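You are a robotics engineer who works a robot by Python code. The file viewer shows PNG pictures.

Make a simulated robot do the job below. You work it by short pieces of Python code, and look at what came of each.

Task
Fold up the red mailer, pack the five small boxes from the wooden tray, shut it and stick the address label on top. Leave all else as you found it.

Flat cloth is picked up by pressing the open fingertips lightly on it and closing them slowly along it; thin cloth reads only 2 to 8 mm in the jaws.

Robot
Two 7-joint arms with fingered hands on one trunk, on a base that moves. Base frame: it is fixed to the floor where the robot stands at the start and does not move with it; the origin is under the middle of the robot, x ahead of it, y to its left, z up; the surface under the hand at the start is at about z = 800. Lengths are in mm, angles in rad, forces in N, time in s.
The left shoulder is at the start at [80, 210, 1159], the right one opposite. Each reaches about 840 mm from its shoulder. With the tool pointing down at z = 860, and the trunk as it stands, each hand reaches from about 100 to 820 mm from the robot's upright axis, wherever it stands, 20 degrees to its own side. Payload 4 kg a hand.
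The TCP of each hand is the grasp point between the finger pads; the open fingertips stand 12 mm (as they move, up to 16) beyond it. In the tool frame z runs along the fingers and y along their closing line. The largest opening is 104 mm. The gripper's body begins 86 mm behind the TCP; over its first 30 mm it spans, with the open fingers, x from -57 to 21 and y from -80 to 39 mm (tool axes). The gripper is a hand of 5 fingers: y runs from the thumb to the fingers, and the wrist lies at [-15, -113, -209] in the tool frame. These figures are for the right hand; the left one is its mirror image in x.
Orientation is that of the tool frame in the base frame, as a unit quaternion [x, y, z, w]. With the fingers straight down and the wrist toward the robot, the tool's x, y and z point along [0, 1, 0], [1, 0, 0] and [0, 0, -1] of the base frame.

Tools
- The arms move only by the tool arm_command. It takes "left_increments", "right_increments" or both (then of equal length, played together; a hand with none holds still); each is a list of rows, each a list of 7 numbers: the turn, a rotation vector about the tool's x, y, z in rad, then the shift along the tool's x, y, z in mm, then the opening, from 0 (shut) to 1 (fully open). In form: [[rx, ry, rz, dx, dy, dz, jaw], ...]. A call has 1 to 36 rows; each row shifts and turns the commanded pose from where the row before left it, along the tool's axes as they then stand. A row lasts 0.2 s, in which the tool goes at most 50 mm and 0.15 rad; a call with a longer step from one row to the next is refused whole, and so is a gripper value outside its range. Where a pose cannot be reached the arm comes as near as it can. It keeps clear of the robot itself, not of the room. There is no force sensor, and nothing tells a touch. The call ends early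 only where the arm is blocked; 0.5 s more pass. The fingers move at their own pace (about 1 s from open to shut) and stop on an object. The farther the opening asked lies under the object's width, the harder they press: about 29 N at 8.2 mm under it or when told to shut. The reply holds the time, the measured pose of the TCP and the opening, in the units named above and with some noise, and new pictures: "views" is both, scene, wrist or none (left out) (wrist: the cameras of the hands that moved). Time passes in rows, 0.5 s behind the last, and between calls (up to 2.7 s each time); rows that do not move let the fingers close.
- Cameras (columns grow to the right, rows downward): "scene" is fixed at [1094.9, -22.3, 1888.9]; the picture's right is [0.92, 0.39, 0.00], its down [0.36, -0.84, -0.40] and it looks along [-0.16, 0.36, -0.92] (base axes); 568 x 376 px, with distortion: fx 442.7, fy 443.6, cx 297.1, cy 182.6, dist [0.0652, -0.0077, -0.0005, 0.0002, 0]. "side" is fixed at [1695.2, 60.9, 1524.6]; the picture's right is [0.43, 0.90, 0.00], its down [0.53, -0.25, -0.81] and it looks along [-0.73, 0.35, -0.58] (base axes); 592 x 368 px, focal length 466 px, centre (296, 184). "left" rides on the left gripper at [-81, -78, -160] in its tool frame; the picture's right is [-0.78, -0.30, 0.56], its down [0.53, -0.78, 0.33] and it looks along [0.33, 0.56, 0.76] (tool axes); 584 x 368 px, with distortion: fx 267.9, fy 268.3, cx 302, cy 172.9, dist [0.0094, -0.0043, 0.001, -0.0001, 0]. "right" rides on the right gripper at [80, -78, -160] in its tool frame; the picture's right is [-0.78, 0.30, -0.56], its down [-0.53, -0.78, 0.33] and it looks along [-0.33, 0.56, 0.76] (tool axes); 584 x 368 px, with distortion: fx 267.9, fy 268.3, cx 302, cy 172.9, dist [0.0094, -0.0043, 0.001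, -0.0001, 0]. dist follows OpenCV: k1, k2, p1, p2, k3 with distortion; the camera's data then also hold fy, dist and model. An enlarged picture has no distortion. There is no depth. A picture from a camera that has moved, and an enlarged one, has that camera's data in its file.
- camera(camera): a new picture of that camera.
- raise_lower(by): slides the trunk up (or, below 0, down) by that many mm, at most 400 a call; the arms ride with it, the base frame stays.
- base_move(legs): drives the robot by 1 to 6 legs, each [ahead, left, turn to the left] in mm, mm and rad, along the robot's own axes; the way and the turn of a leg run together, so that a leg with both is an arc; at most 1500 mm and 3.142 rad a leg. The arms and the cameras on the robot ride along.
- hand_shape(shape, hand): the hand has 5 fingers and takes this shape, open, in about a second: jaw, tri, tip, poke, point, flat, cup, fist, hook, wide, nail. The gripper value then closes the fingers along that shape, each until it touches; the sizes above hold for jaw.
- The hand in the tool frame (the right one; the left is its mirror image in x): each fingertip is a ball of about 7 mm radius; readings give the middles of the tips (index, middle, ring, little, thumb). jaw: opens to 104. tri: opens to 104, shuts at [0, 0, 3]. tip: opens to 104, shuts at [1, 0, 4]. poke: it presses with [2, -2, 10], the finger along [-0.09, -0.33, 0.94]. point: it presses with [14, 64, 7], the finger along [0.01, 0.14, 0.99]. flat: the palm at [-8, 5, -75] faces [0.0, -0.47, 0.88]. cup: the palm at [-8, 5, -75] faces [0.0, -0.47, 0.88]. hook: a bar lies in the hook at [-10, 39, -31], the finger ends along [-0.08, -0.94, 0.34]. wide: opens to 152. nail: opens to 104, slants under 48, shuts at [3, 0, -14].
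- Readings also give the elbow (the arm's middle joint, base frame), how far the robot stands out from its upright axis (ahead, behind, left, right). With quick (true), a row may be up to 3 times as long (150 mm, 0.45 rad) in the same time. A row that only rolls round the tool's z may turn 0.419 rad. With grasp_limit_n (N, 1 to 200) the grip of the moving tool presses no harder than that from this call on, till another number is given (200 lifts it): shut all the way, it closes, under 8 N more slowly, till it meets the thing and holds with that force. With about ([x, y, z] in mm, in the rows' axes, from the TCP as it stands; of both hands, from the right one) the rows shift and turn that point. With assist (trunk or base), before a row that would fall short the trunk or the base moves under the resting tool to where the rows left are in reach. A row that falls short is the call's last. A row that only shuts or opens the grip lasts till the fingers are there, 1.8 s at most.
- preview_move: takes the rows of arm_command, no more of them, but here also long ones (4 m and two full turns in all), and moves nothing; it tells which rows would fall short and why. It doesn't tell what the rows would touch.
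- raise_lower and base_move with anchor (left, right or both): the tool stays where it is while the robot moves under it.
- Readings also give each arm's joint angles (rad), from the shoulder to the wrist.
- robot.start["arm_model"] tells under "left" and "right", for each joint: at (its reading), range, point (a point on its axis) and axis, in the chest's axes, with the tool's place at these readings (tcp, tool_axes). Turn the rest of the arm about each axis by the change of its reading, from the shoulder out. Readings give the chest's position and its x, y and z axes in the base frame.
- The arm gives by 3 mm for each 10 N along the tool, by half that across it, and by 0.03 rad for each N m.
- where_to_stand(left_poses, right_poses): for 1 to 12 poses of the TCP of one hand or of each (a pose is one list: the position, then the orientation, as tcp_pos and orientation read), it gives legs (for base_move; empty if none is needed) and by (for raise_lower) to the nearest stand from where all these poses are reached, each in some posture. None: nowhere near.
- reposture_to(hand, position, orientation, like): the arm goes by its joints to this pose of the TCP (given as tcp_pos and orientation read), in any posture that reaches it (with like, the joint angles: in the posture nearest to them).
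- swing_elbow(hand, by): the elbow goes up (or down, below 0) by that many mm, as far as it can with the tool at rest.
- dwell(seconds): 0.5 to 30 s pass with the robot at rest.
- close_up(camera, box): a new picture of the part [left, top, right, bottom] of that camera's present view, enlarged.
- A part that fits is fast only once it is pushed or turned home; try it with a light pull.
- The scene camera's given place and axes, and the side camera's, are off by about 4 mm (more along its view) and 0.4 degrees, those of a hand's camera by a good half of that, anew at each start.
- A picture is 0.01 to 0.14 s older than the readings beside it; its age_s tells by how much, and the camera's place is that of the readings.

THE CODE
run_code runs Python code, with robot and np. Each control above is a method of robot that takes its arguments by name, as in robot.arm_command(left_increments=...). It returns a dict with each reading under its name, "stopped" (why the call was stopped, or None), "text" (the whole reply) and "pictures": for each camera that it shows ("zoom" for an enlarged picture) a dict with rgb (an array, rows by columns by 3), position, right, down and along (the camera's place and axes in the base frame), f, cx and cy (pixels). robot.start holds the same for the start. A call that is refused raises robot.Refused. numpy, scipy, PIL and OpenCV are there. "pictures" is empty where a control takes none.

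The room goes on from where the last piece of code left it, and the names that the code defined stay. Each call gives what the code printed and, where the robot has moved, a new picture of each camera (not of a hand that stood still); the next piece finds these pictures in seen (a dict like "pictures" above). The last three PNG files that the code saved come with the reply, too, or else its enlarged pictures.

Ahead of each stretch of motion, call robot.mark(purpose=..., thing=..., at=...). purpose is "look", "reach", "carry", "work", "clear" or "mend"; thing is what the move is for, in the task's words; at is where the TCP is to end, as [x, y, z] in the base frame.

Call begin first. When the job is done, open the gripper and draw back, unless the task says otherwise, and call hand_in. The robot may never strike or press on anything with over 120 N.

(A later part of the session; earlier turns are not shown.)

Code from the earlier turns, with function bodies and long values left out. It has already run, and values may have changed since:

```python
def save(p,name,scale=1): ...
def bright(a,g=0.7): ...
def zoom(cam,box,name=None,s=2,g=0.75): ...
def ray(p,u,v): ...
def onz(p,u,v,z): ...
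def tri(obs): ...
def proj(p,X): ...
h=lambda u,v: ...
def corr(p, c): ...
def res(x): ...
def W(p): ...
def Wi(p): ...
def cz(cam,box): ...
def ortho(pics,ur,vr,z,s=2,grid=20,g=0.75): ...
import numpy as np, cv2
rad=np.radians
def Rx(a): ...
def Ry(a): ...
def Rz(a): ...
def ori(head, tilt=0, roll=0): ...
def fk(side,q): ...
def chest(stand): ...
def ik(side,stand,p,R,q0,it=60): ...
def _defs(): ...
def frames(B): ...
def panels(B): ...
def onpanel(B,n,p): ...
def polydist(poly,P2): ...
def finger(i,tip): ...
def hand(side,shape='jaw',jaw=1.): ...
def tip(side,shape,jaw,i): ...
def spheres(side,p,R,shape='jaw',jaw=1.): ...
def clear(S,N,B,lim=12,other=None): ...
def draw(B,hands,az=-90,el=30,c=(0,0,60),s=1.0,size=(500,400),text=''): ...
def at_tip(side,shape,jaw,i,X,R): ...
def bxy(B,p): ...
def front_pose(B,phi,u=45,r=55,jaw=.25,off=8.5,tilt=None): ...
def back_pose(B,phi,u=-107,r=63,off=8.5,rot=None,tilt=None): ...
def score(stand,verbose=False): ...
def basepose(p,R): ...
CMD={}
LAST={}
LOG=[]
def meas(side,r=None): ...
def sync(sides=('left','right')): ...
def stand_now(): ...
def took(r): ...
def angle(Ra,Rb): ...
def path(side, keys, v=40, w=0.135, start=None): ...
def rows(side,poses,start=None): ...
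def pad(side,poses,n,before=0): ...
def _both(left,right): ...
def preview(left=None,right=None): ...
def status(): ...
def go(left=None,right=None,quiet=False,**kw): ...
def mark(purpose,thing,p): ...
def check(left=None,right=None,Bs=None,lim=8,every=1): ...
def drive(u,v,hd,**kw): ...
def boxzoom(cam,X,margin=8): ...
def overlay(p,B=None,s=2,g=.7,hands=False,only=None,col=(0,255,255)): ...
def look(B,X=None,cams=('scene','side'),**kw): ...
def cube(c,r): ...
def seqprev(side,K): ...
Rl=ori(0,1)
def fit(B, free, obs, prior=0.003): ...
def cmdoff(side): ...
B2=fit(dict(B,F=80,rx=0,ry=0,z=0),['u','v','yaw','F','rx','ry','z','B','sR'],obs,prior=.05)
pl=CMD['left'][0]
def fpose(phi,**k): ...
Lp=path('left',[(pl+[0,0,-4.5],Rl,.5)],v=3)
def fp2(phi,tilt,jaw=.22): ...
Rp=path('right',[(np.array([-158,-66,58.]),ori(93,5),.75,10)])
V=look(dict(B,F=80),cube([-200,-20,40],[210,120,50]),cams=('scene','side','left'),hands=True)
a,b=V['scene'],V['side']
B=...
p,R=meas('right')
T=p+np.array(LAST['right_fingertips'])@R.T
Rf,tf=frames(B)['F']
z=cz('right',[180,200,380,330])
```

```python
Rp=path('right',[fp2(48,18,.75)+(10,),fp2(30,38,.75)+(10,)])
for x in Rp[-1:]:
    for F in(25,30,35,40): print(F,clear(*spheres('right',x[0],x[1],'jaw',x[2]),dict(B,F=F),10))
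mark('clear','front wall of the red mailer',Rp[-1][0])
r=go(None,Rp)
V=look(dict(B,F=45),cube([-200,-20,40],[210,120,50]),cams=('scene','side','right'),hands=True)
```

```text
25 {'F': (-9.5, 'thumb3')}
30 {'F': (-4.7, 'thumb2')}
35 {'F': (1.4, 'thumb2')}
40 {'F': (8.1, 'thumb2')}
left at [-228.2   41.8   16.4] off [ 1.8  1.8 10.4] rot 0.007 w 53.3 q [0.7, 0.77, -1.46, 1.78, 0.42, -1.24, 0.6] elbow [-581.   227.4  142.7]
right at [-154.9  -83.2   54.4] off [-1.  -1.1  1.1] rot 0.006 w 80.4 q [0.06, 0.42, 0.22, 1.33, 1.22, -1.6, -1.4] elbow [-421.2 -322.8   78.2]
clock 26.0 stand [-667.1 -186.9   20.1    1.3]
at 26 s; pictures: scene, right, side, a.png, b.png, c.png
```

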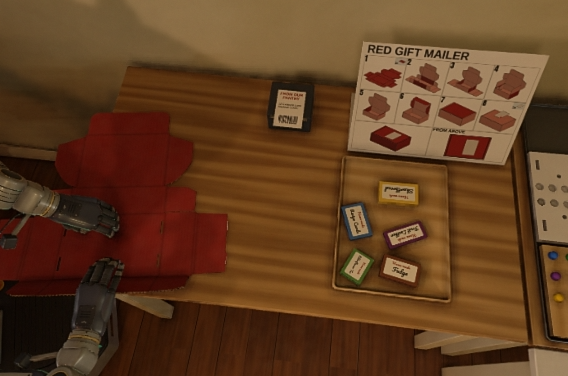

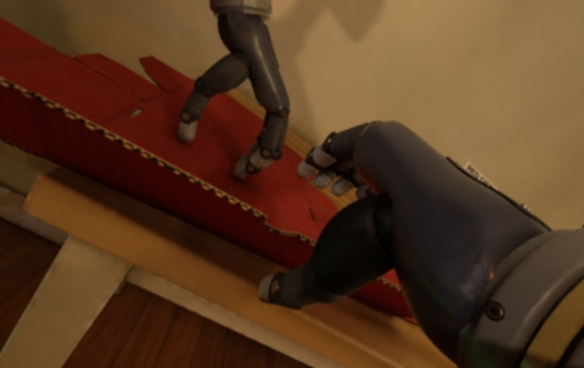

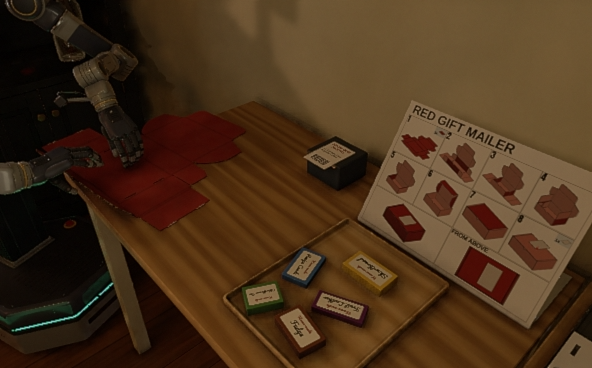

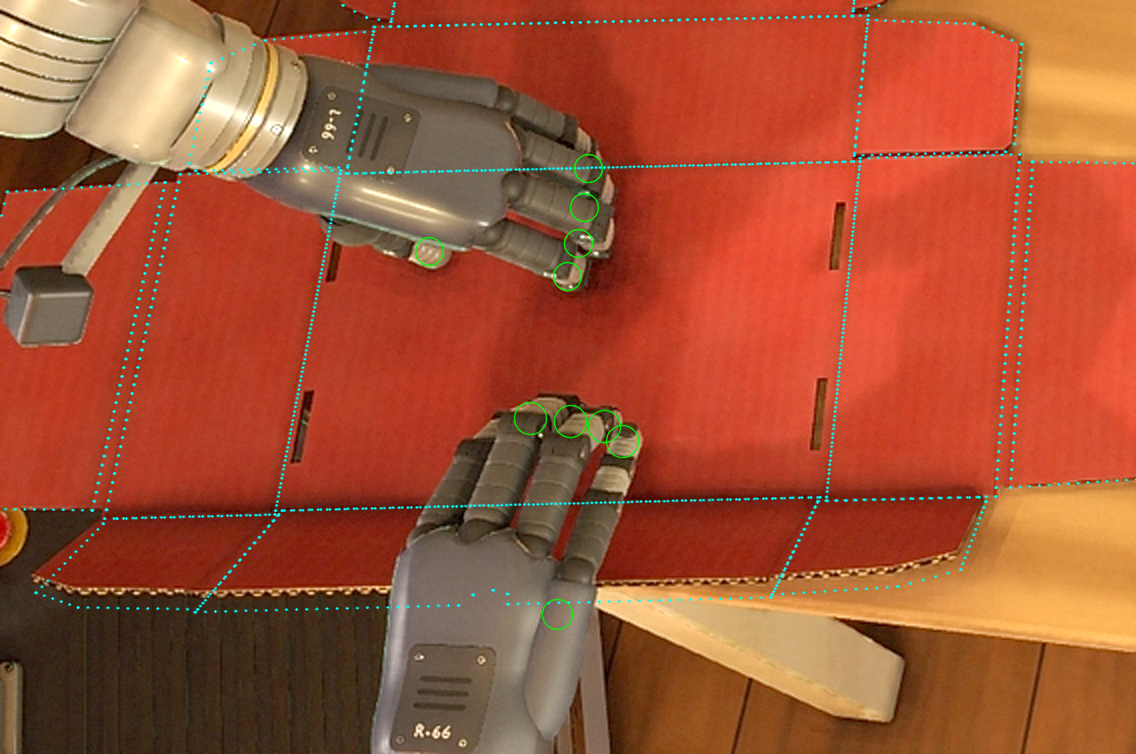

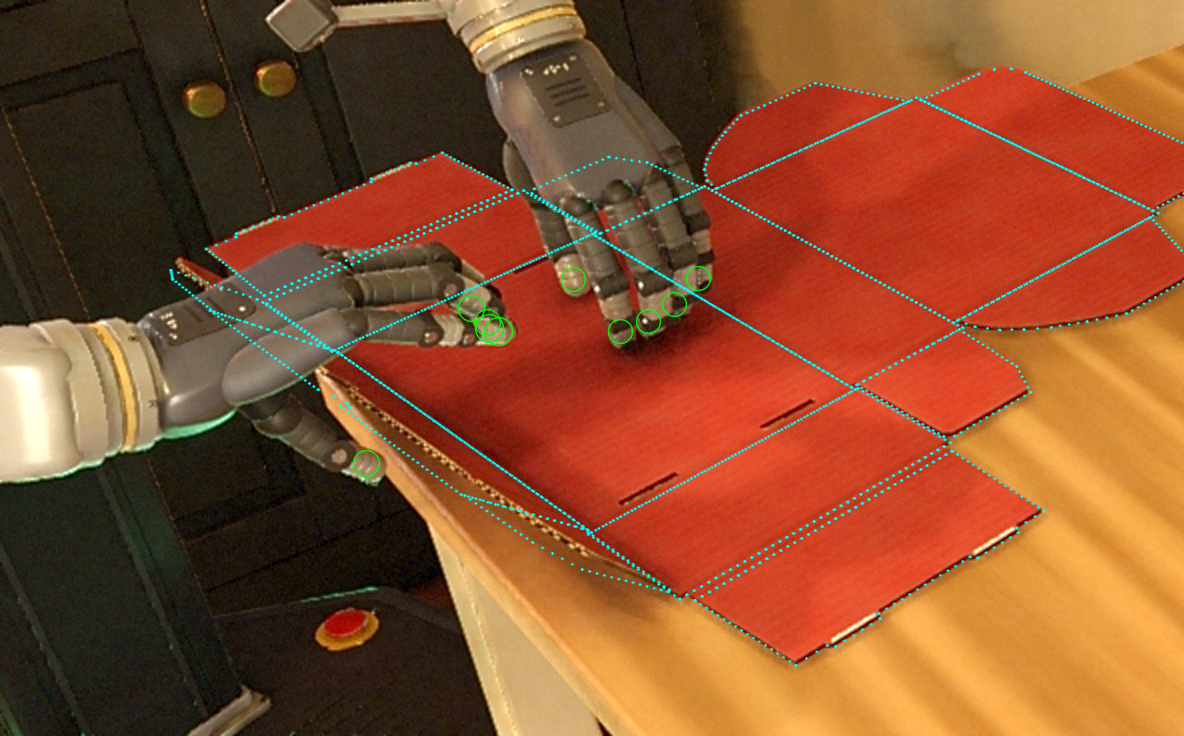

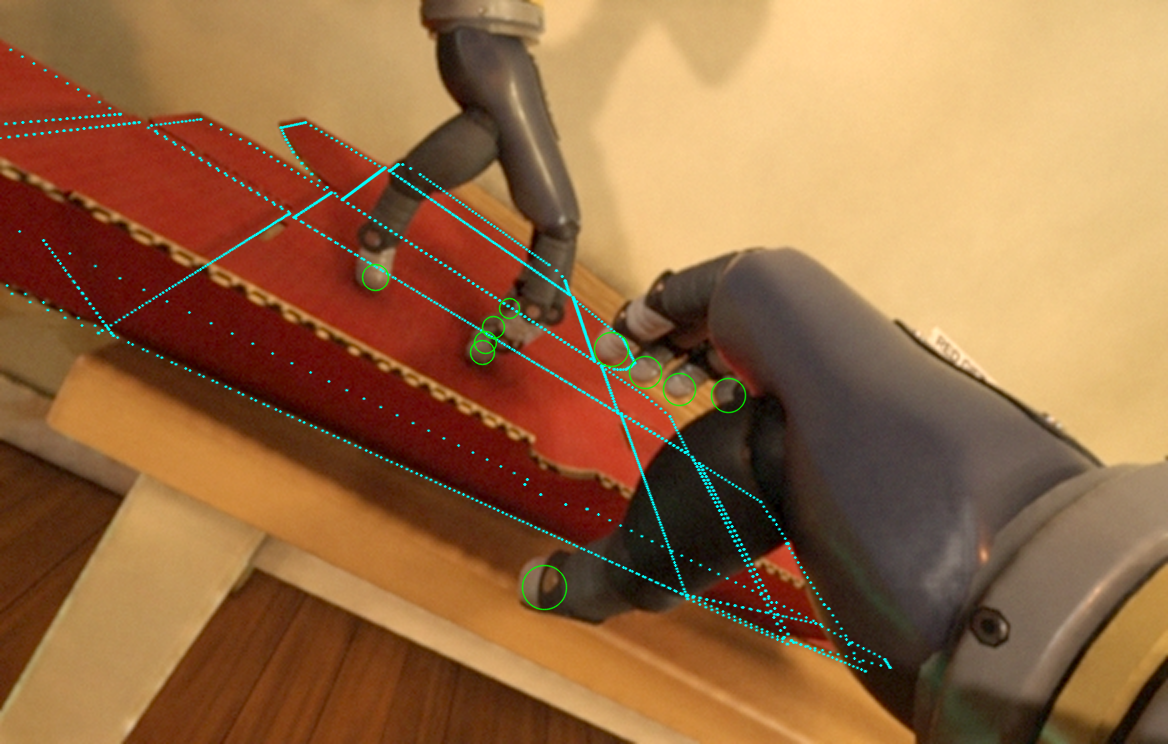

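```python
a,b=V['scene'],V['side']
B=fit(dict(B,F=52),['F'],[(a,'eFR',(199.5,-141),(957,552)),(a,'eFL',(-199.5,-141),(35,578)),(a,'eFL',(-175,-152.5),(70,591))])
def fp2(phi,tilt,jaw=.22,u=22,r=57,hd=93):
    p,R,j=front_pose(B,phi,u=u,r=r,jaw=jaw,tilt=tilt); t=p+R@tip('right','jaw',jaw,4); R=ori(hd,tilt); return at_tip('right','jaw',jaw,4,t,R),R,jaw
K=[(50,36,.6,25),(70,26,.4,30),(90,18,.3,36),(110,14,.3,42),(127,12,.3,44),(144,12,.3,44)]
CL=spheres('left',*meas('left'),'jaw',.5)
for phi,t,j,u in K+[(170,12,.3,44)]:
    p,R,j=fp2(phi,t,j,u); print(phi,p,clear(*spheres('right',p,R,'jaw',j),dict(B,F=phi),8,other=CL),clear(*CL,dict(B,F=phi),15))
Rp=path('right',[fp2(phi,t,j,u)+(13,) for phi,t,j,u in K]); Rp+=[Rp[-1]]; preview(None,Rp)
```

```text
{'F': 52.0} res mm [1.2 1.3 1.6]
50 [-150.   -76.3   64.7] {'F': (0.0, 'thumbtip')} {'base': (2.8, 'middletip'), 'table': (5.8, 'middletip')}
70 [-146.8  -65.7   67.1] {'F': (-0.0, 'thumbtip')} {'base': (2.8, 'middletip'), 'table': (5.8, 'middletip')}
90 [-143.2  -49.2   68.4] {'F': (-0.0, 'thumbtip')} {'base': (2.8, 'middletip'), 'table': (5.8, 'middletip')}
110 [-139.9  -28.    66.3] {'F': (-0.0, 'thumbtip')} {'base': (2.8, 'middletip'), 'table': (5.8, 'middletip')}
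127 [-140.   -11.6   59.7] {'F': (0.0, 'thumbtip'), 'other': (25.8, 'index3/index1')} {'base': (2.8, 'middletip'), 'table': (5.8, 'middletip')}
144 [-141.8    1.9   49.4] {'F': (0.0, 'thumbtip'), 'other': (17.8, 'index2/middle1')} {'base': (2.8, 'middletip'), 'table': (5.8, 'middletip')}
170 [-143.6   15.4   27.3] {'F': (0.0, 'thumbtip'), 'other': (6.6, 'index2/middle1')} {'base': (2.8, 'middletip'), 'table': (5.8, 'middletip')}
9 rows: every row is in reach
at 26 s; pictures: scene, side
```

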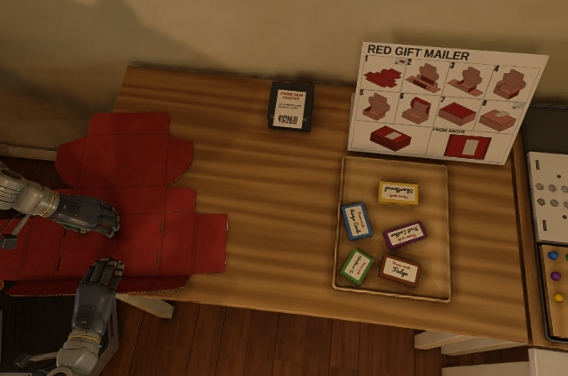

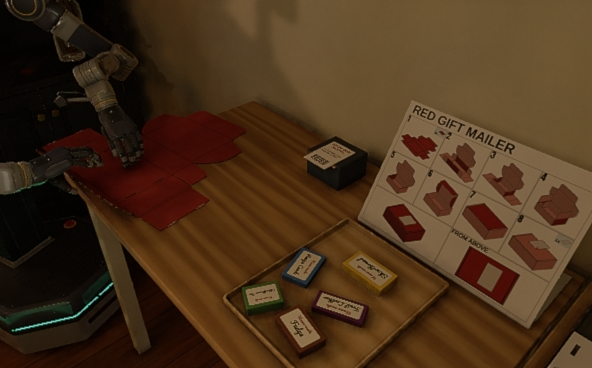

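```python
cmdoff('left'); cmdoff('right'); print(LAST['left_fingertips']); 
for t in LOG[-5:]: print([l for l in t.split('\n') if l.startswith(('left_tcp','left_ori','chest','left_joint','left_fing'))])
print(LOG[-1])
pl=meas('left')[0]
z=boxzoom('side',cube(pl,[45,45,20])); save(overlay(z,None,hands=True,g=.6),'a.png')
z=cz('right',[150,90,330,200]); save(overlay(z,None,hands=True,g=.6),'b.png')
```

```text
left preview-CMD [ 0.2  0.1 -1.7] preview-measured [ -1.6  -1.7 -12. ]
right preview-CMD [-1.2 -0.3  0.3] preview-measured [-0.2  0.9 -0.8]
[[-5.9, 33.2, 3.5], [10.6, 33.4, 4.0], [26.8, 33.3, -0.3], [42.9, 35.5, -11.5], [-1.4, -34.9, 2.4]]
['left_tcp_pos: [498.7, 91.9, 814.6]', 'left_orientation: [0.595, 0.804, 0.002, 0.006]', 'left_fingertips: [[-5.9, 33.2, 3.5], [10.6, 33.4, 4.0], [26.8, 33.3, -0.3], [42.9, 35.5, -11.5], [0.7, -33.8, 3.2]]', 'left_joint angles: [0.705, 0.75, -1.452, 1.787, 0.415, -1.251, 0.597]', 'chest position: [149.0, -250.8, 1159.6]', 'chest axes: [[0.7974, 0.6034, -0.0015], [-0.6034, 0.7974, 0.0002], [0.0013, 0.0007, 1.0]]']
['left_tcp_pos: [499.2, 93.5, 816.8]', 'left_orientation: [0.595, 0.804, 0.006, 0.005]', 'left_fingertips: [[-5.9, 33.2, 3.5], [10.6, 33.4, 4.0], [26.8, 33.3, -0.3], [42.9, 35.5, -11.5], [2.3, -30.5, 3.0]]', 'left_joint angles: [0.705, 0.752, -1.452, 1.789, 0.41, -1.253, 0.595]', 'chest position: [149.2, -250.3, 1159.5]', 'chest axes: [[0.7974, 0.6035, -0.0019], [-0.6035, 0.7974, 0.0001], [0.0015, 0.001, 1.0]]']
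['left_tcp_pos: [499.7, 96.7, 815.5]', 'left_orientation: [0.596, 0.803, 0.007, 0.003]', 'left_fingertips: [[-5.9, 33.2, 3.5], [10.6, 33.4, 4.0], [26.8, 33.3, -0.3], [42.9, 35.5, -11.5], [-0.3, -33.3, 2.5]]', 'left_joint angles: [0.703, 0.771, -1.457, 1.778, 0.426, -1.243, 0.599]', 'chest position: [148.7, -250.5, 1159.9]', 'chest axes: [[0.7975, 0.6034, -0.0014], [-0.6034, 0.7975, -0.0001], [0.0011, 0.0009, 1.0]]']
['left_tcp_pos: [500.1, 95.6, 815.2]', 'left_orientation: [0.595, 0.803, 0.006, 0.005]', 'left_fingertips: [[-5.9, 33.2, 3.5], [10.6, 33.4, 4.0], [26.8, 33.3, -0.3], [42.9, 35.5, -11.5], [-2.6, -34.8, 1.7]]', 'left_joint angles: [0.705, 0.768, -1.459, 1.778, 0.424, -1.241, 0.6]', 'chest position: [147.6, -249.6, 1160.3]', 'chest axes: [[0.7975, 0.6033, -0.0016], [-0.6033, 0.7975, -0.0004], [0.001, 0.0013, 1.0]]']
['left_tcp_pos: [500.2, 94.1, 816.4]', 'left_orientation: [0.596, 0.803, 0.004, 0.005]', 'left_fingertips: [[-5.9, 33.2, 3.5], [10.6, 33.4, 4.0], [26.8, 33.3, -0.3], [42.9, 35.5, -11.5], [-1.4, -34.9, 2.4]]', 'left_joint angles: [0.702, 0.768, -1.459, 1.778, 0.424, -1.243, 0.604]', 'chest position: [147.4, -250.1, 1160.3]', 'chest axes: [[0.7974, 0.6034, -0.0012], [-0.6034, 0.7974, -0.0001], [0.0009, 0.0008, 1.0]]']
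clock: 26.0
left_tcp_pos: [500.2, 94.1, 816.4]
left_orientation: [0.596, 0.803, 0.004, 0.005]
left_width: 53.3
left_shape: jaw
left_fingertips: [[-5.9, 33.2, 3.5], [10.6, 33.4, 4.0], [26.8, 33.3, -0.3], [42.9, 35.5, -11.5], [-1.4, -34.9, 2.4]]
left_joint angles: [0.702, 0.768, -1.459, 1.778, 0.424, -1.243, 0.604]
left_elbow: [108.6, 168.4, 942.7]
right_tcp_pos: [606.9, -4.0, 854.4]
right_orientation: [-0.165, 0.93, 0.323, -0.057]
right_width: 80.4
right_shape: jaw
right_fingertips: [[6.1, 45.6, 4.3], [-11.6, 45.4, 3.9], [-28.0, 45.9, 0.3], [-41.9, 46.6, -14.2], [-0.1, -46.6, 2.7]]
right_joint angles: [0.059, 0.424, 0.22, 1.332, 1.222, -1.597, -1.4]
right_elbow: [422.2, -311.0, 878.2]
right joints allow a turn about the tool's z of: [5.061, -2.094]
trunk travel left (down, up): [-534.0, 306.0]
robot x, y, heading: [147.4, -252.9, 0.648]
stands out: [574.0, 270.0, 432.0, 345.0]
chest position: [147.4, -250.1, 1160.3]
chest axes: [[0.7974, 0.6034, -0.0012], [-0.6034, 0.7974, -0.0001], [0.0009, 0.0008, 1.0]]
at 26 s; pictures: scene, side, a.png, b.png
```

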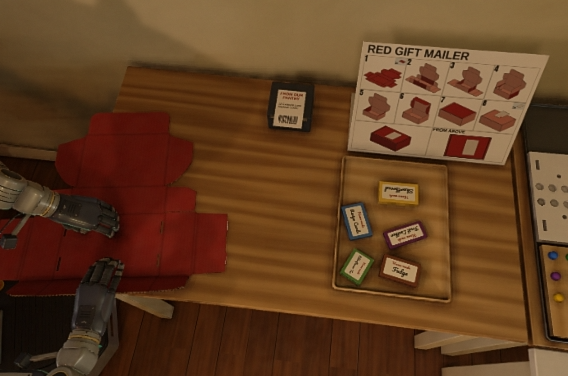

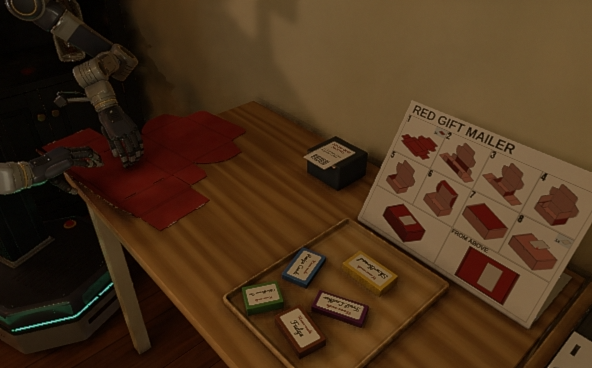

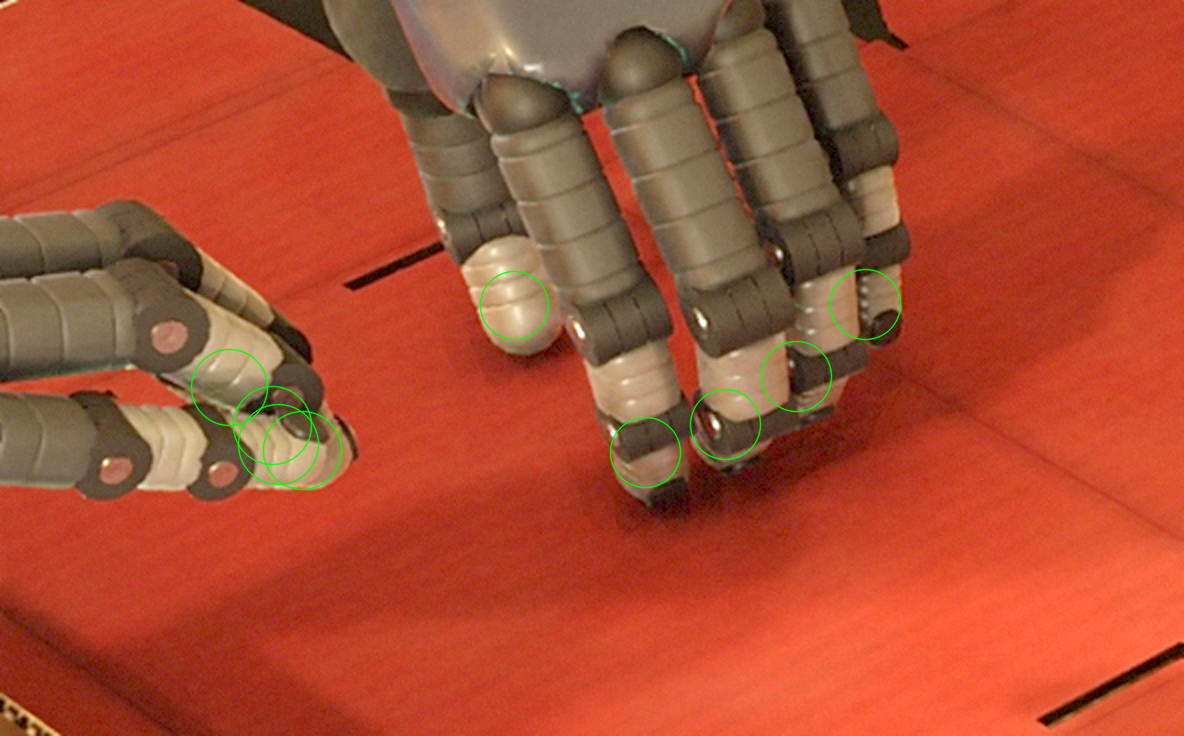

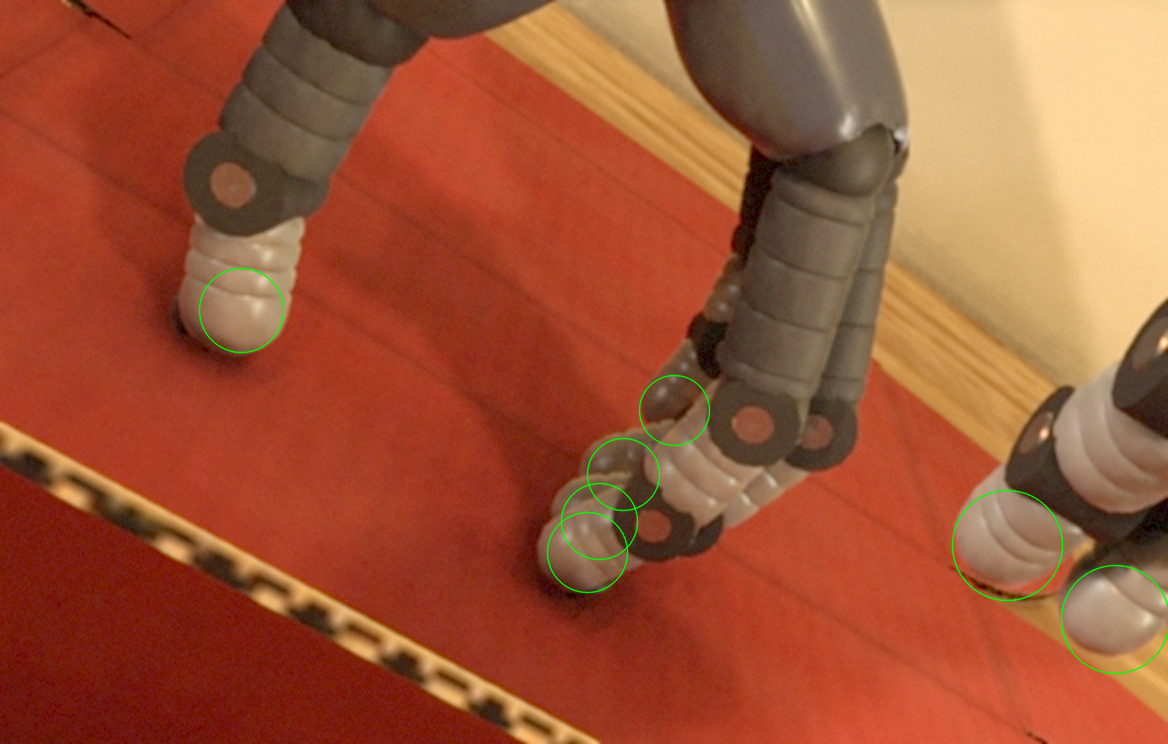

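```python
mark('work','front wall of the red mailer',Rp[-1][0])
r=go(None,Rp); print(LAST['right_fingertips'])
V=look(dict(B,F=142),cube([-200,-20,40],[210,120,50]),cams=('scene','side'),hands=True)
```

```text
left at [-230.1   40.6   14.6] off [-0.1  0.6  8.6] rot 0.009 w 52.2 q [0.7, 0.77, -1.46, 1.78, 0.43, -1.24, 0.6] elbow [-581.   227.4  142.7]
right at [-141.8    2.3   53.3] off [-0.   0.3  3.9] rot 0.003 w 35.5 q [-0.11, 0.68, -0.01, 1.23, 0.77, -1.5, -1.03] elbow [-362.2 -277.4  113.6]
clock 28.3 stand [-667.1 -186.9   20.1    0.2]
[[5.9, 23.5, 4.3], [-11.8, 22.1, 3.9], [-27.9, 22.8, 0.1], [-41.3, 24.7, -12.2], [-1.1, -33.6, 4.0]]
at 28 s; pictures: scene, right, side, a.png, b.png
```

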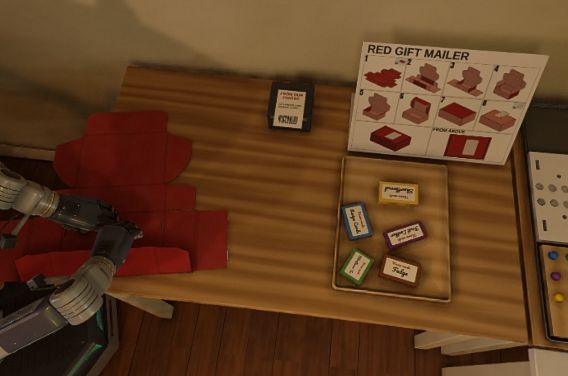

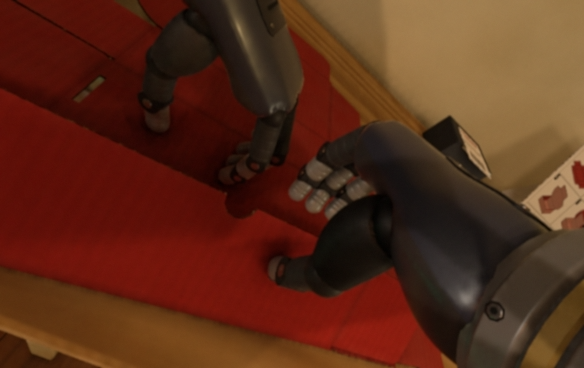

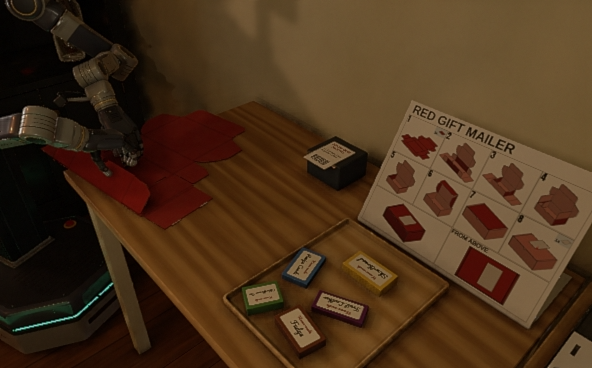

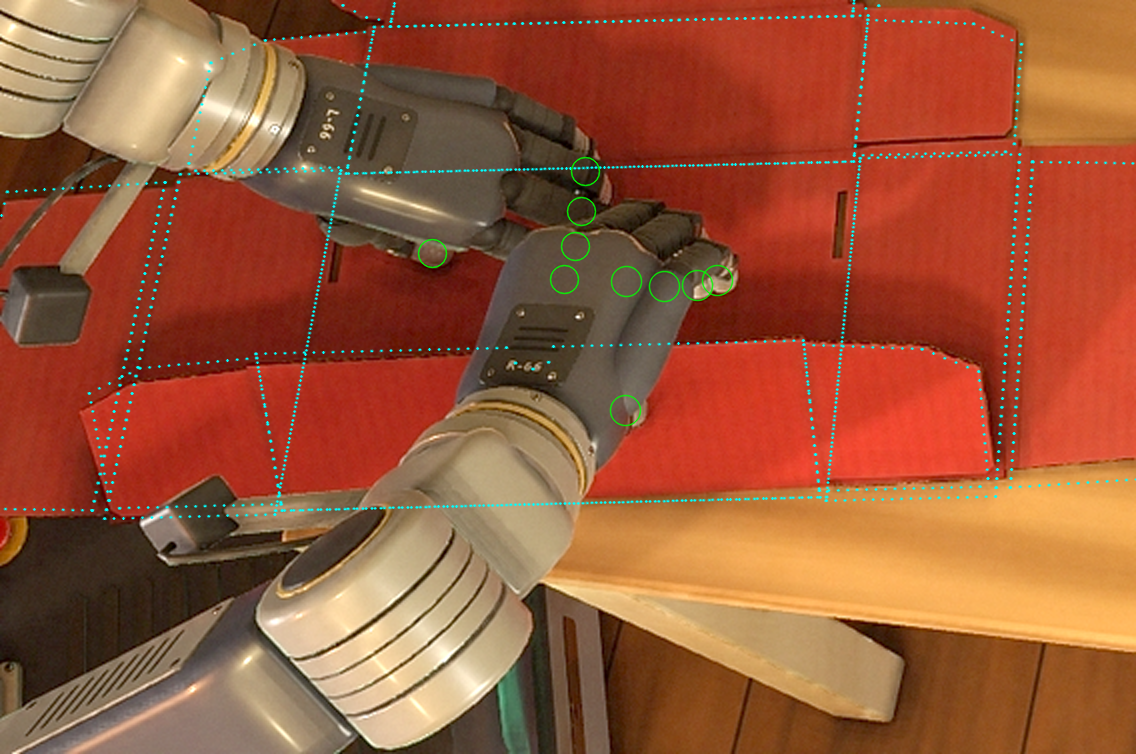

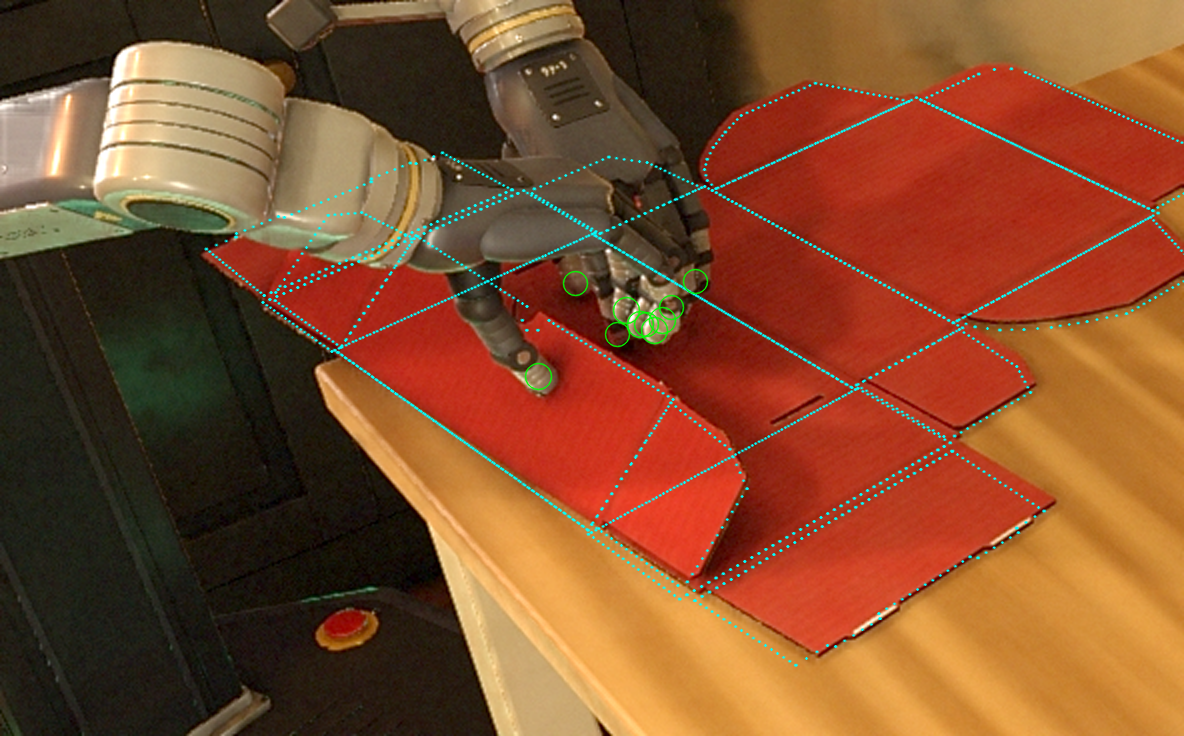

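```python
a,b=V['scene'],V['side']
B=fit(dict(B,F=135),['u','v','yaw','F'],[(a,'base',(122.3,83,1.5),(857,145)),(a,'eBR',(199.5,141,1.5),(1016,29)),(a,'base',(119,60,1.5),(843,192)),(a,'base',(119,26.5,1.5),(837,258)),(a,'base',(-119,26.5,1.5),(332,282)),
(a,'eFR',(199.5,-141),(980,366)),(a,'eFL',(-199.5,-141),(80,410)),(b,'eFR',(199.5,-141),(745,478)),(b,'iR',(284,76,1.5),(1055,500)),(b,'iR',(284,-76,1.5),(818,654))])
Rp=path('right',[fp2(118,12,.3,42)+(13,),fp2(95,12,.45,36)+(13,),fp2(72,16,.7,28)+(13,),fp2(52,22,.85,24)+(13,)])
mark('clear','front wall of the red mailer',Rp[-1][0])
r=go(None,Rp); print(LAST['right_fingertips'])
V=look(dict(B,F=75),cube([-200,-20,40],[210,120,50]),cams=('scene','side','right'),hands=True)
```

```text
{'u': -188.2, 'v': 16.2, 'yaw': 8.9, 'F': 131.2} res mm [2.1 0.8 0.4 0.3 0.3 0.4 0.2 0.7 1.1 1. ]
left at [-229.7   41.1   15. ] off [0.3 1.1 9. ] rot 0.009 w 52.6 q [0.7, 0.77, -1.46, 1.78, 0.43, -1.25, 0.6] elbow [-581.   227.4  142.7]
right at [-149.   -53.3   64.5] off [-1.1  0.8  1.8] rot 0.005 w 88.2 q [0.0, 0.54, 0.09, 1.39, 0.95, -1.58, -1.17] elbow [-392.  -306.2   90.2]
clock 29.8 stand [-667.1 -186.9   20.1    0.2]
[[5.8, 50.6, 3.6], [-11.0, 50.8, 3.9], [-28.5, 51.3, 1.4], [-41.6, 49.4, -15.4], [-0.2, -54.0, 3.0]]
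at 30 s; pictures: scene, right, side, a.png, b.png, c.png
```

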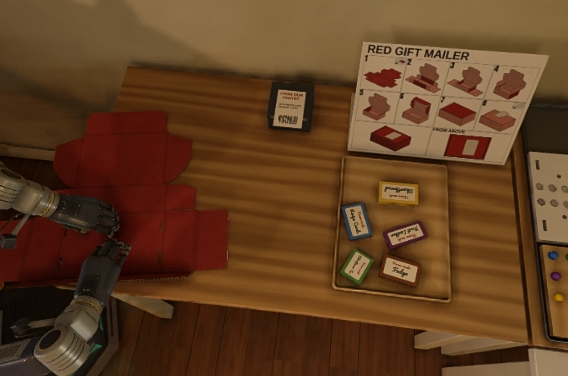

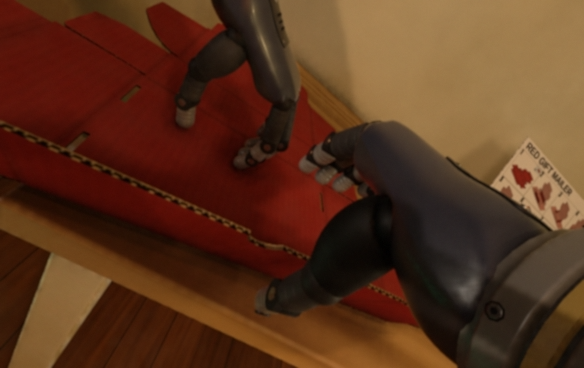

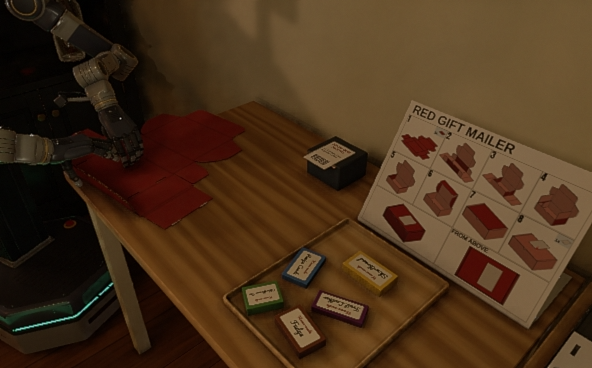

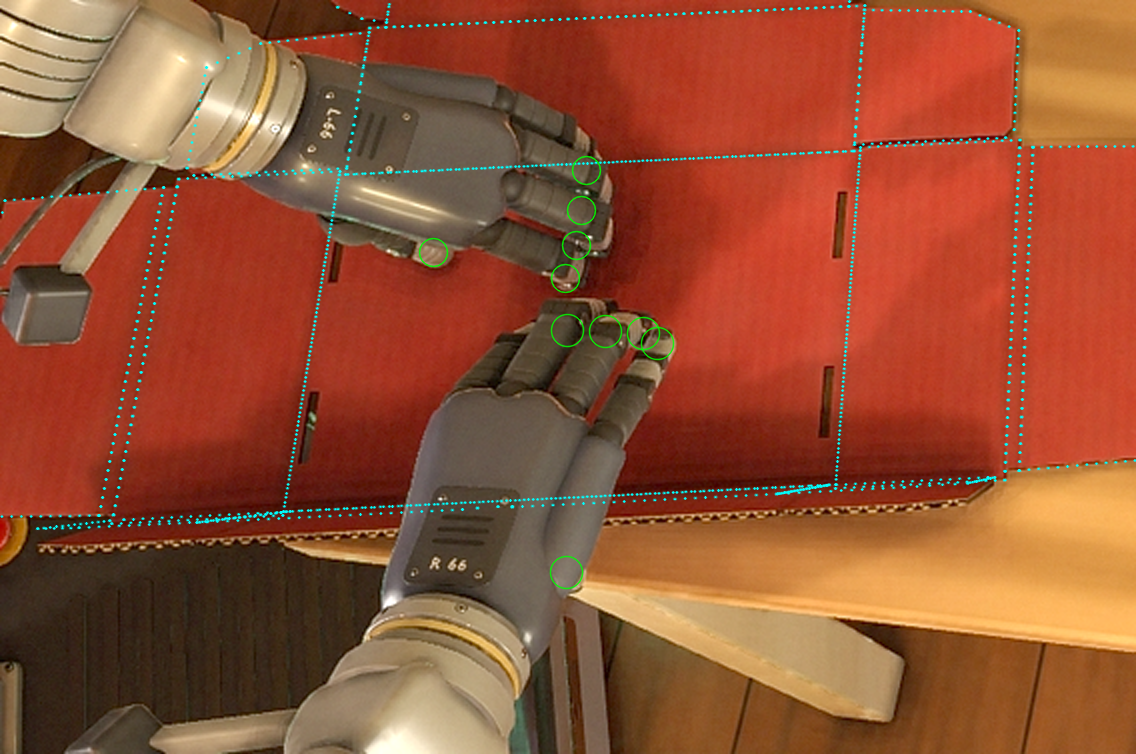

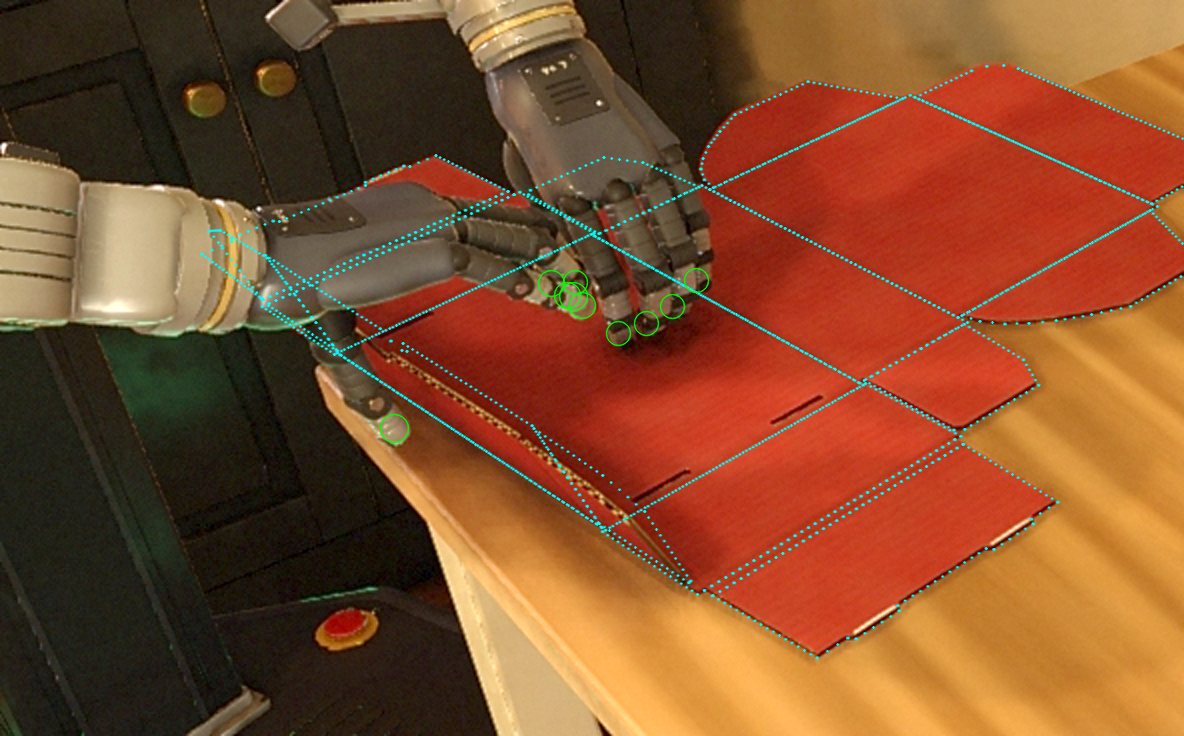

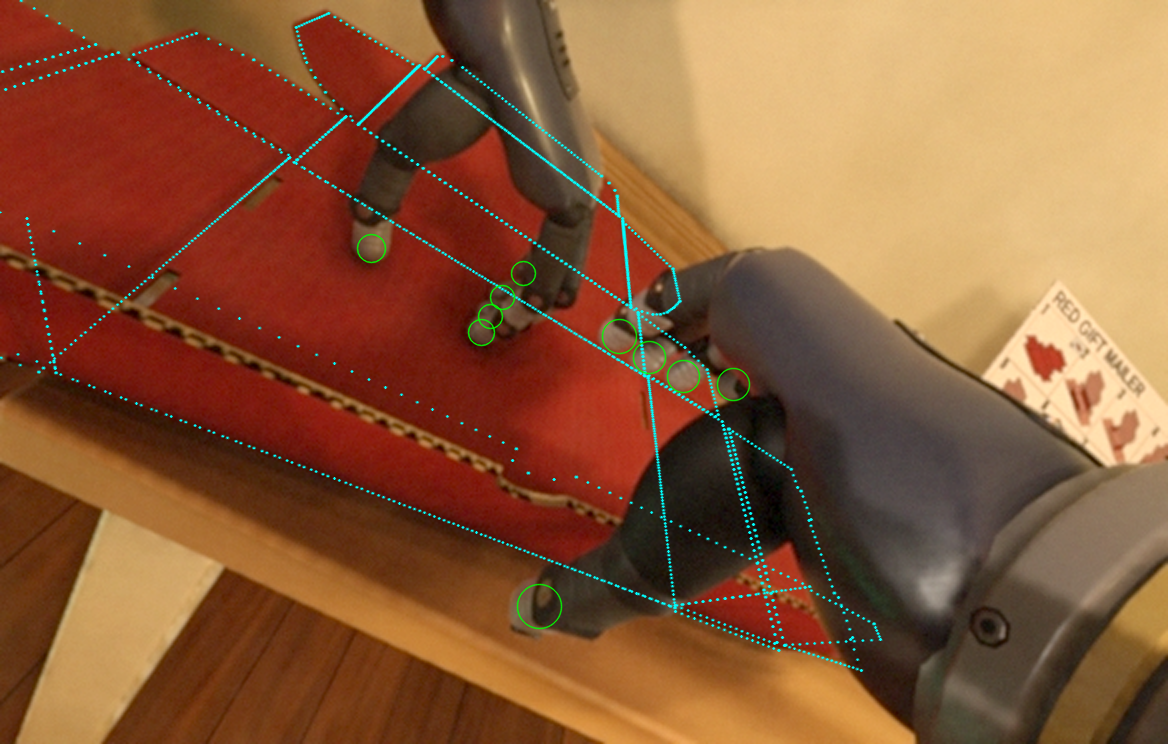

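```python
a,b=V['scene'],V['side']
B=fit(dict(B,F=66),['F'],[(a,'eFR',(199.5,-141),(967,501)),(a,'eFL',(-199.5,-141),(39,547))])
for t in LOG[-6:]: print([l for l in t.split('\n') if l.startswith(('right_fing','clock'))])
def back_pose(B,phi,u=None,r=63,off=8.5,rot=None,tilt=90,hd=0):
    u=np.interp(phi,[35,95],[-108,-45]) if u is None else u
    a=rad(phi); X=bxy(B,[u,81.3+r*np.cos(a)+off*np.sin(a),1.5+r*np.sin(a)-off*np.cos(a)])
    rot=np.interp(phi,[0,30,90,130],[0,15,62,90]) if rot is None else rot
    R=Rz(B['yaw'])@Rx(rot)@ori(hd,tilt); return at_tip('left','point',1,0,X,R),R,1
Rh=(bxy(B,[-25,-58,6]),ori(90+B['yaw']-4,-2),1.); RhS=spheres('right',*Rh[:2],'jaw',1)
print(clear(*RhS,dict(B,F=76)))
for phi in [-10,0,15,30,45,60,75,90,105,120,130]:
    p,R,j=back_pose(B,phi); print(phi,clear(*spheres('left',p,R,'point',j),dict(B,B=max(phi,0)),8,other=RhS),clear(*RhS,dict(B,F=76,B=phi),15).get('lid'))
p0,R0,_=back_pose(B,-14); pre=p0+Rz(B['yaw'])@[-120,25,0]
KLs=[(np.array([-240,50,50.]),ori(2,5),.6,20),(np.array([-330,110,100.]),ori(6,35),.8),(np.array([-430,165,40.]),ori(9,70),1),(pre,R0,1)]
Lp=path('left',KLs)
Rp=path('right',[(bxy(B,[-10,-62,48]),ori(94,6),1,20),(Rh[0]+[0,0,14],Rh[1],1,15)]); Rp=pad('right',Rp,len(Rp)+5,before=5)
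check(Lp,Rp,dict(B,F=66),lim=6); preview(Lp,Rp)
seqprev('left',Lp[2::3]+[Lp[-1],(p0,R0)]+[back_pose(B,a) for a in (0,20,40,60,80,100,115,130)]); print(len(Lp[2::3]))
```

```text
{'F': 67.4} res mm [0.3 0.8]
['clock: 20.4', 'right_fingertips: [[6.1, 18.7, 4.0], [-9.8, 18.3, 4.3], [-27.7, 19.1, -0.2], [-43.2, 21.2, -11.6], [0.2, -16.8, 2.0]]']
['clock: 22.5', 'right_fingertips: [[6.1, 18.7, 4.0], [-9.8, 18.3, 4.3], [-27.7, 19.1, -0.2], [-43.2, 21.2, -11.6], [0.7, -22.1, 3.0]]']
['clock: 24.5', 'right_fingertips: [[6.1, 45.6, 4.3], [-11.6, 45.4, 3.9], [-28.0, 45.9, 0.3], [-41.9, 46.6, -14.2], [-0.2, -45.9, 3.1]]']
['clock: 26.0', 'right_fingertips: [[6.1, 45.6, 4.3], [-11.6, 45.4, 3.9], [-28.0, 45.9, 0.3], [-41.9, 46.6, -14.2], [-0.1, -46.6, 2.7]]']
['clock: 28.3', 'right_fingertips: [[5.9, 23.5, 4.3], [-11.8, 22.1, 3.9], [-27.9, 22.8, 0.1], [-41.3, 24.7, -12.2], [-1.1, -33.6, 4.0]]']
['clock: 29.8', 'right_fingertips: [[5.8, 50.6, 3.6], [-11.0, 50.8, 3.9], [-28.5, 51.3, 1.4], [-41.6, 49.4, -15.4], [-0.2, -54.0, 3.0]]']
{'base': (-7.9, 'indextip'), 'F': (-2.0, 'thumb1'), 'table': (-7.0, 'middletip')}
-10 {} None
0 {'B': (-0.0, 'indextip'), 'lid': (7.9, 'indextip'), 'eBL': (0.9, 'index2')} None
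15 {'B': (0.0, 'indextip'), 'lid': (7.9, 'indextip'), 'eBL': (0.9, 'index2')} None
30 {'B': (0.0, 'indextip'), 'lid': (7.9, 'indextip'), 'eBL': (0.8, 'index2')} None
45 {'B': (0.0, 'indextip'), 'lid': (7.9, 'indextip'), 'eBL': (2.9, 'index2')} None
60 {'B': (0.0, 'indextip'), 'lid': (7.9, 'indextip'), 'eBL': (6.2, 'index2')} None
75 {'B': (-0.0, 'indextip'), 'lid': (7.9, 'indextip')} None
90 {'B': (-0.0, 'indextip'), 'lid': (7.9, 'indextip')} None
105 {'B': (-0.0, 'indextip'), 'lid': (7.9, 'indextip')} None
120 {'B': (-0.0, 'indextip'), 'lid': (7.9, 'indextip')} None
130 {'B': (-0.0, 'indextip'), 'lid': (7.9, 'indextip')} (12.8, 'middle1')
6 right [-182.7  -47.4   52. ] {'F': (4.7, 'thumb2')}
7 right [-192.5  -46.1   44. ] {'F': (1.2, 'thumb2')}
8 right [-200.   -45.3   33.2] {'F': (-2.9, 'thumb2')}
9 right [-203.9  -44.9   20. ] {'base': (3.9, 'middletip'), 'F': (-6.7, 'thumb2')}
10 right [-203.9  -44.9   20. ] {'base': (3.9, 'middletip'), 'F': (-6.7, 'thumb2')}
11 right [-203.9  -44.9   20. ] {'base': (3.9, 'middletip'), 'F': (-6.7, 'thumb2')}
12 right [-203.9  -44.9   20. ] {'base': (3.9, 'middletip'), 'F': (-6.7, 'thumb2')}
13 right [-203.9  -44.9   20. ] {'base': (3.9, 'middletip'), 'F': (-6.7, 'thumb2')}
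14 rows: left hand would fall short: row 8, 9, 10, 11, 12, 13, 14 (row 8: joint 1, 3 at its end (1 is at the shoulder); short by 21.0 mm and 0.087 rad; another posture of the arm reaches the last pose; with assist the robot looks for a place from which the rows are in reach)
left ['left hand would fall short: row 12, 13, 14 (row 12: joint 1, 7 at its end (1 is at the shoulder); short by 14.0 mm and 0.14 rad; another posture of the arm reaches the last pose; with assist the robot looks for a place from which the rows are in reach)']
4
at 30 s; pictures: scene, side
```

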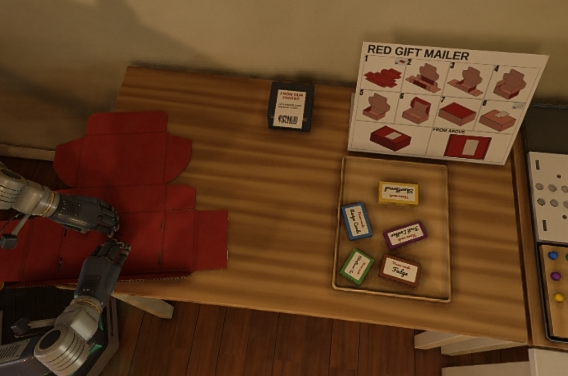

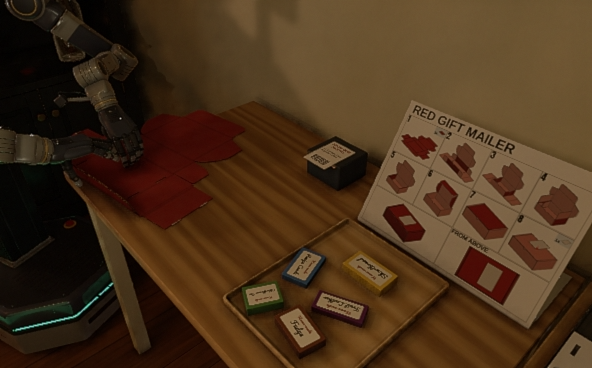

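```python
def tryseq(side,K,other=None):
    d={side+'_increments':rows(side,[(k[0],k[1],1) for k in K])}
    if other is not None:
        o='right' if side=='left' else 'left'; d[o+'_increments']=rows(o,[(other[0],other[1],1)]*len(K))
    r=robot.preview_move(**d); return [l[:230] for l in r['text'].split('\n') if 'fingertips' not in l]
for hd in (0,-20,-35):
  for rot0,rot1 in ((0,90),(0,60),(-10,40)):
    bp=lambda a:back_pose(B,a,hd=hd,rot=np.interp(a,[0,130],[rot0,rot1]))
    p0,R0,_=bp(-14); pre=p0+Rz(B['yaw'])@[-95,60,0]
    K=[(np.array([-240,50,50.]),ori(0,5)),(np.array([-290,130,90.]),ori(hd/2,30)),(np.array([-370,200,60.]),ori(hd,60)),(pre+[0,0,50],ori(hd+9,80)),(pre,R0),(p0,R0)]+[bp(a) for a in (0,20,40,60,80,100,115,130)]
    print(hd,rot0,rot1,tryseq('left',K))
    print('    ',[ (a,{k:v for k,v in clear(*spheres('left',*bp(a)[:2],'point',1),dict(B,B=a),0).items() if v[0]<-.5}) for a in (0,45,90,130)])
```

```text
0 0 90 ['left hand would fall short: row 12, 13, 14 (row 12: joint 1, 7 at its end (1 is at the shoulder); short by 13.0 mm and 0.122 rad; another posture of the arm reaches the last pose; with assist the robot looks for a place from which']
     [(0, {}), (45, {}), (90, {}), (130, {})]
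0 0 60 ['left hand would fall short: row 14 (row 14: joint 1, 7 at its end (1 is at the shoulder); short by 13.0 mm and 0.122 rad; another posture of the arm reaches the last pose; with assist the robot looks for a place from which the row']
     [(0, {}), (45, {}), (90, {'table': (-7.9, 'thumb2')}), (130, {})]
0 -10 40 ['every row is in reach']
     [(0, {}), (45, {}), (90, {'table': (-9.0, 'thumb2')}), (130, {'B': (-3.9, 'palm'), 'eBL': (-5.0, 'palm'), 'sL': (-5.2, 'palm'), 'table': (-9.5, 'thumb2')})]
-20 0 90 ['left hand would fall short: row 5, 6 (row 5: joint 6 at its end (1 is at the shoulder); short by 8.0 mm and 0.035 rad; another posture of the arm reaches the last pose; with assist the robot looks for a place from which the rows a']
     [(0, {}), (45, {}), (90, {}), (130, {})]
-20 0 60 ['left hand would fall short: row 5, 6 (row 5: joint 6 at its end (1 is at the shoulder); short by 8.0 mm and 0.035 rad; another posture of the arm reaches the last pose; with assist the robot looks for a place from which the rows a']
     [(0, {}), (45, {}), (90, {'table': (-2.6, 'thumb2')}), (130, {})]
-20 -10 40 ['left hand would fall short: row 5, 6 (row 5: joint 6 at its end (1 is at the shoulder); short by 8.0 mm and 0.052 rad; another posture of the arm reaches the last pose; with assist the robot looks for a place from which the rows a']
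     [(0, {}), (45, {}), (90, {'table': (-9.5, 'thumb2')}), (130, {'table': (-10.0, 'thumb2')})]
-35 0 90 ['left hand would fall short: row 5, 6, 7 (row 5: joint 5, 6 at its end (1 is at the shoulder); short by 24.0 mm and 0.087 rad; another posture of the arm reaches the last pose; with assist the robot looks for a place from which the']
     [(0, {}), (45, {}), (90, {}), (130, {})]
-35 0 60 ['left hand would fall short: row 5, 6, 7 (row 5: joint 5, 6 at its end (1 is at the shoulder); short by 24.0 mm and 0.087 rad; another posture of the arm reaches the last pose; with assist the robot looks for a place from which the']
     [(0, {}), (45, {}), (90, {}), (130, {})]
-35 -10 40 ['left hand would fall short: row 5, 6, 7 (row 5: joint 5, 6 at its end (1 is at the shoulder); short by 26.0 mm and 0.157 rad; another posture of the arm reaches the last pose; with assist the robot looks for a place from which the']
     [(0, {}), (45, {}), (90, {'table': (-10.0, 'thumb2')}), (130, {'table': (-10.5, 'thumb2')})]
at 30 s; pictures: scene, side
```

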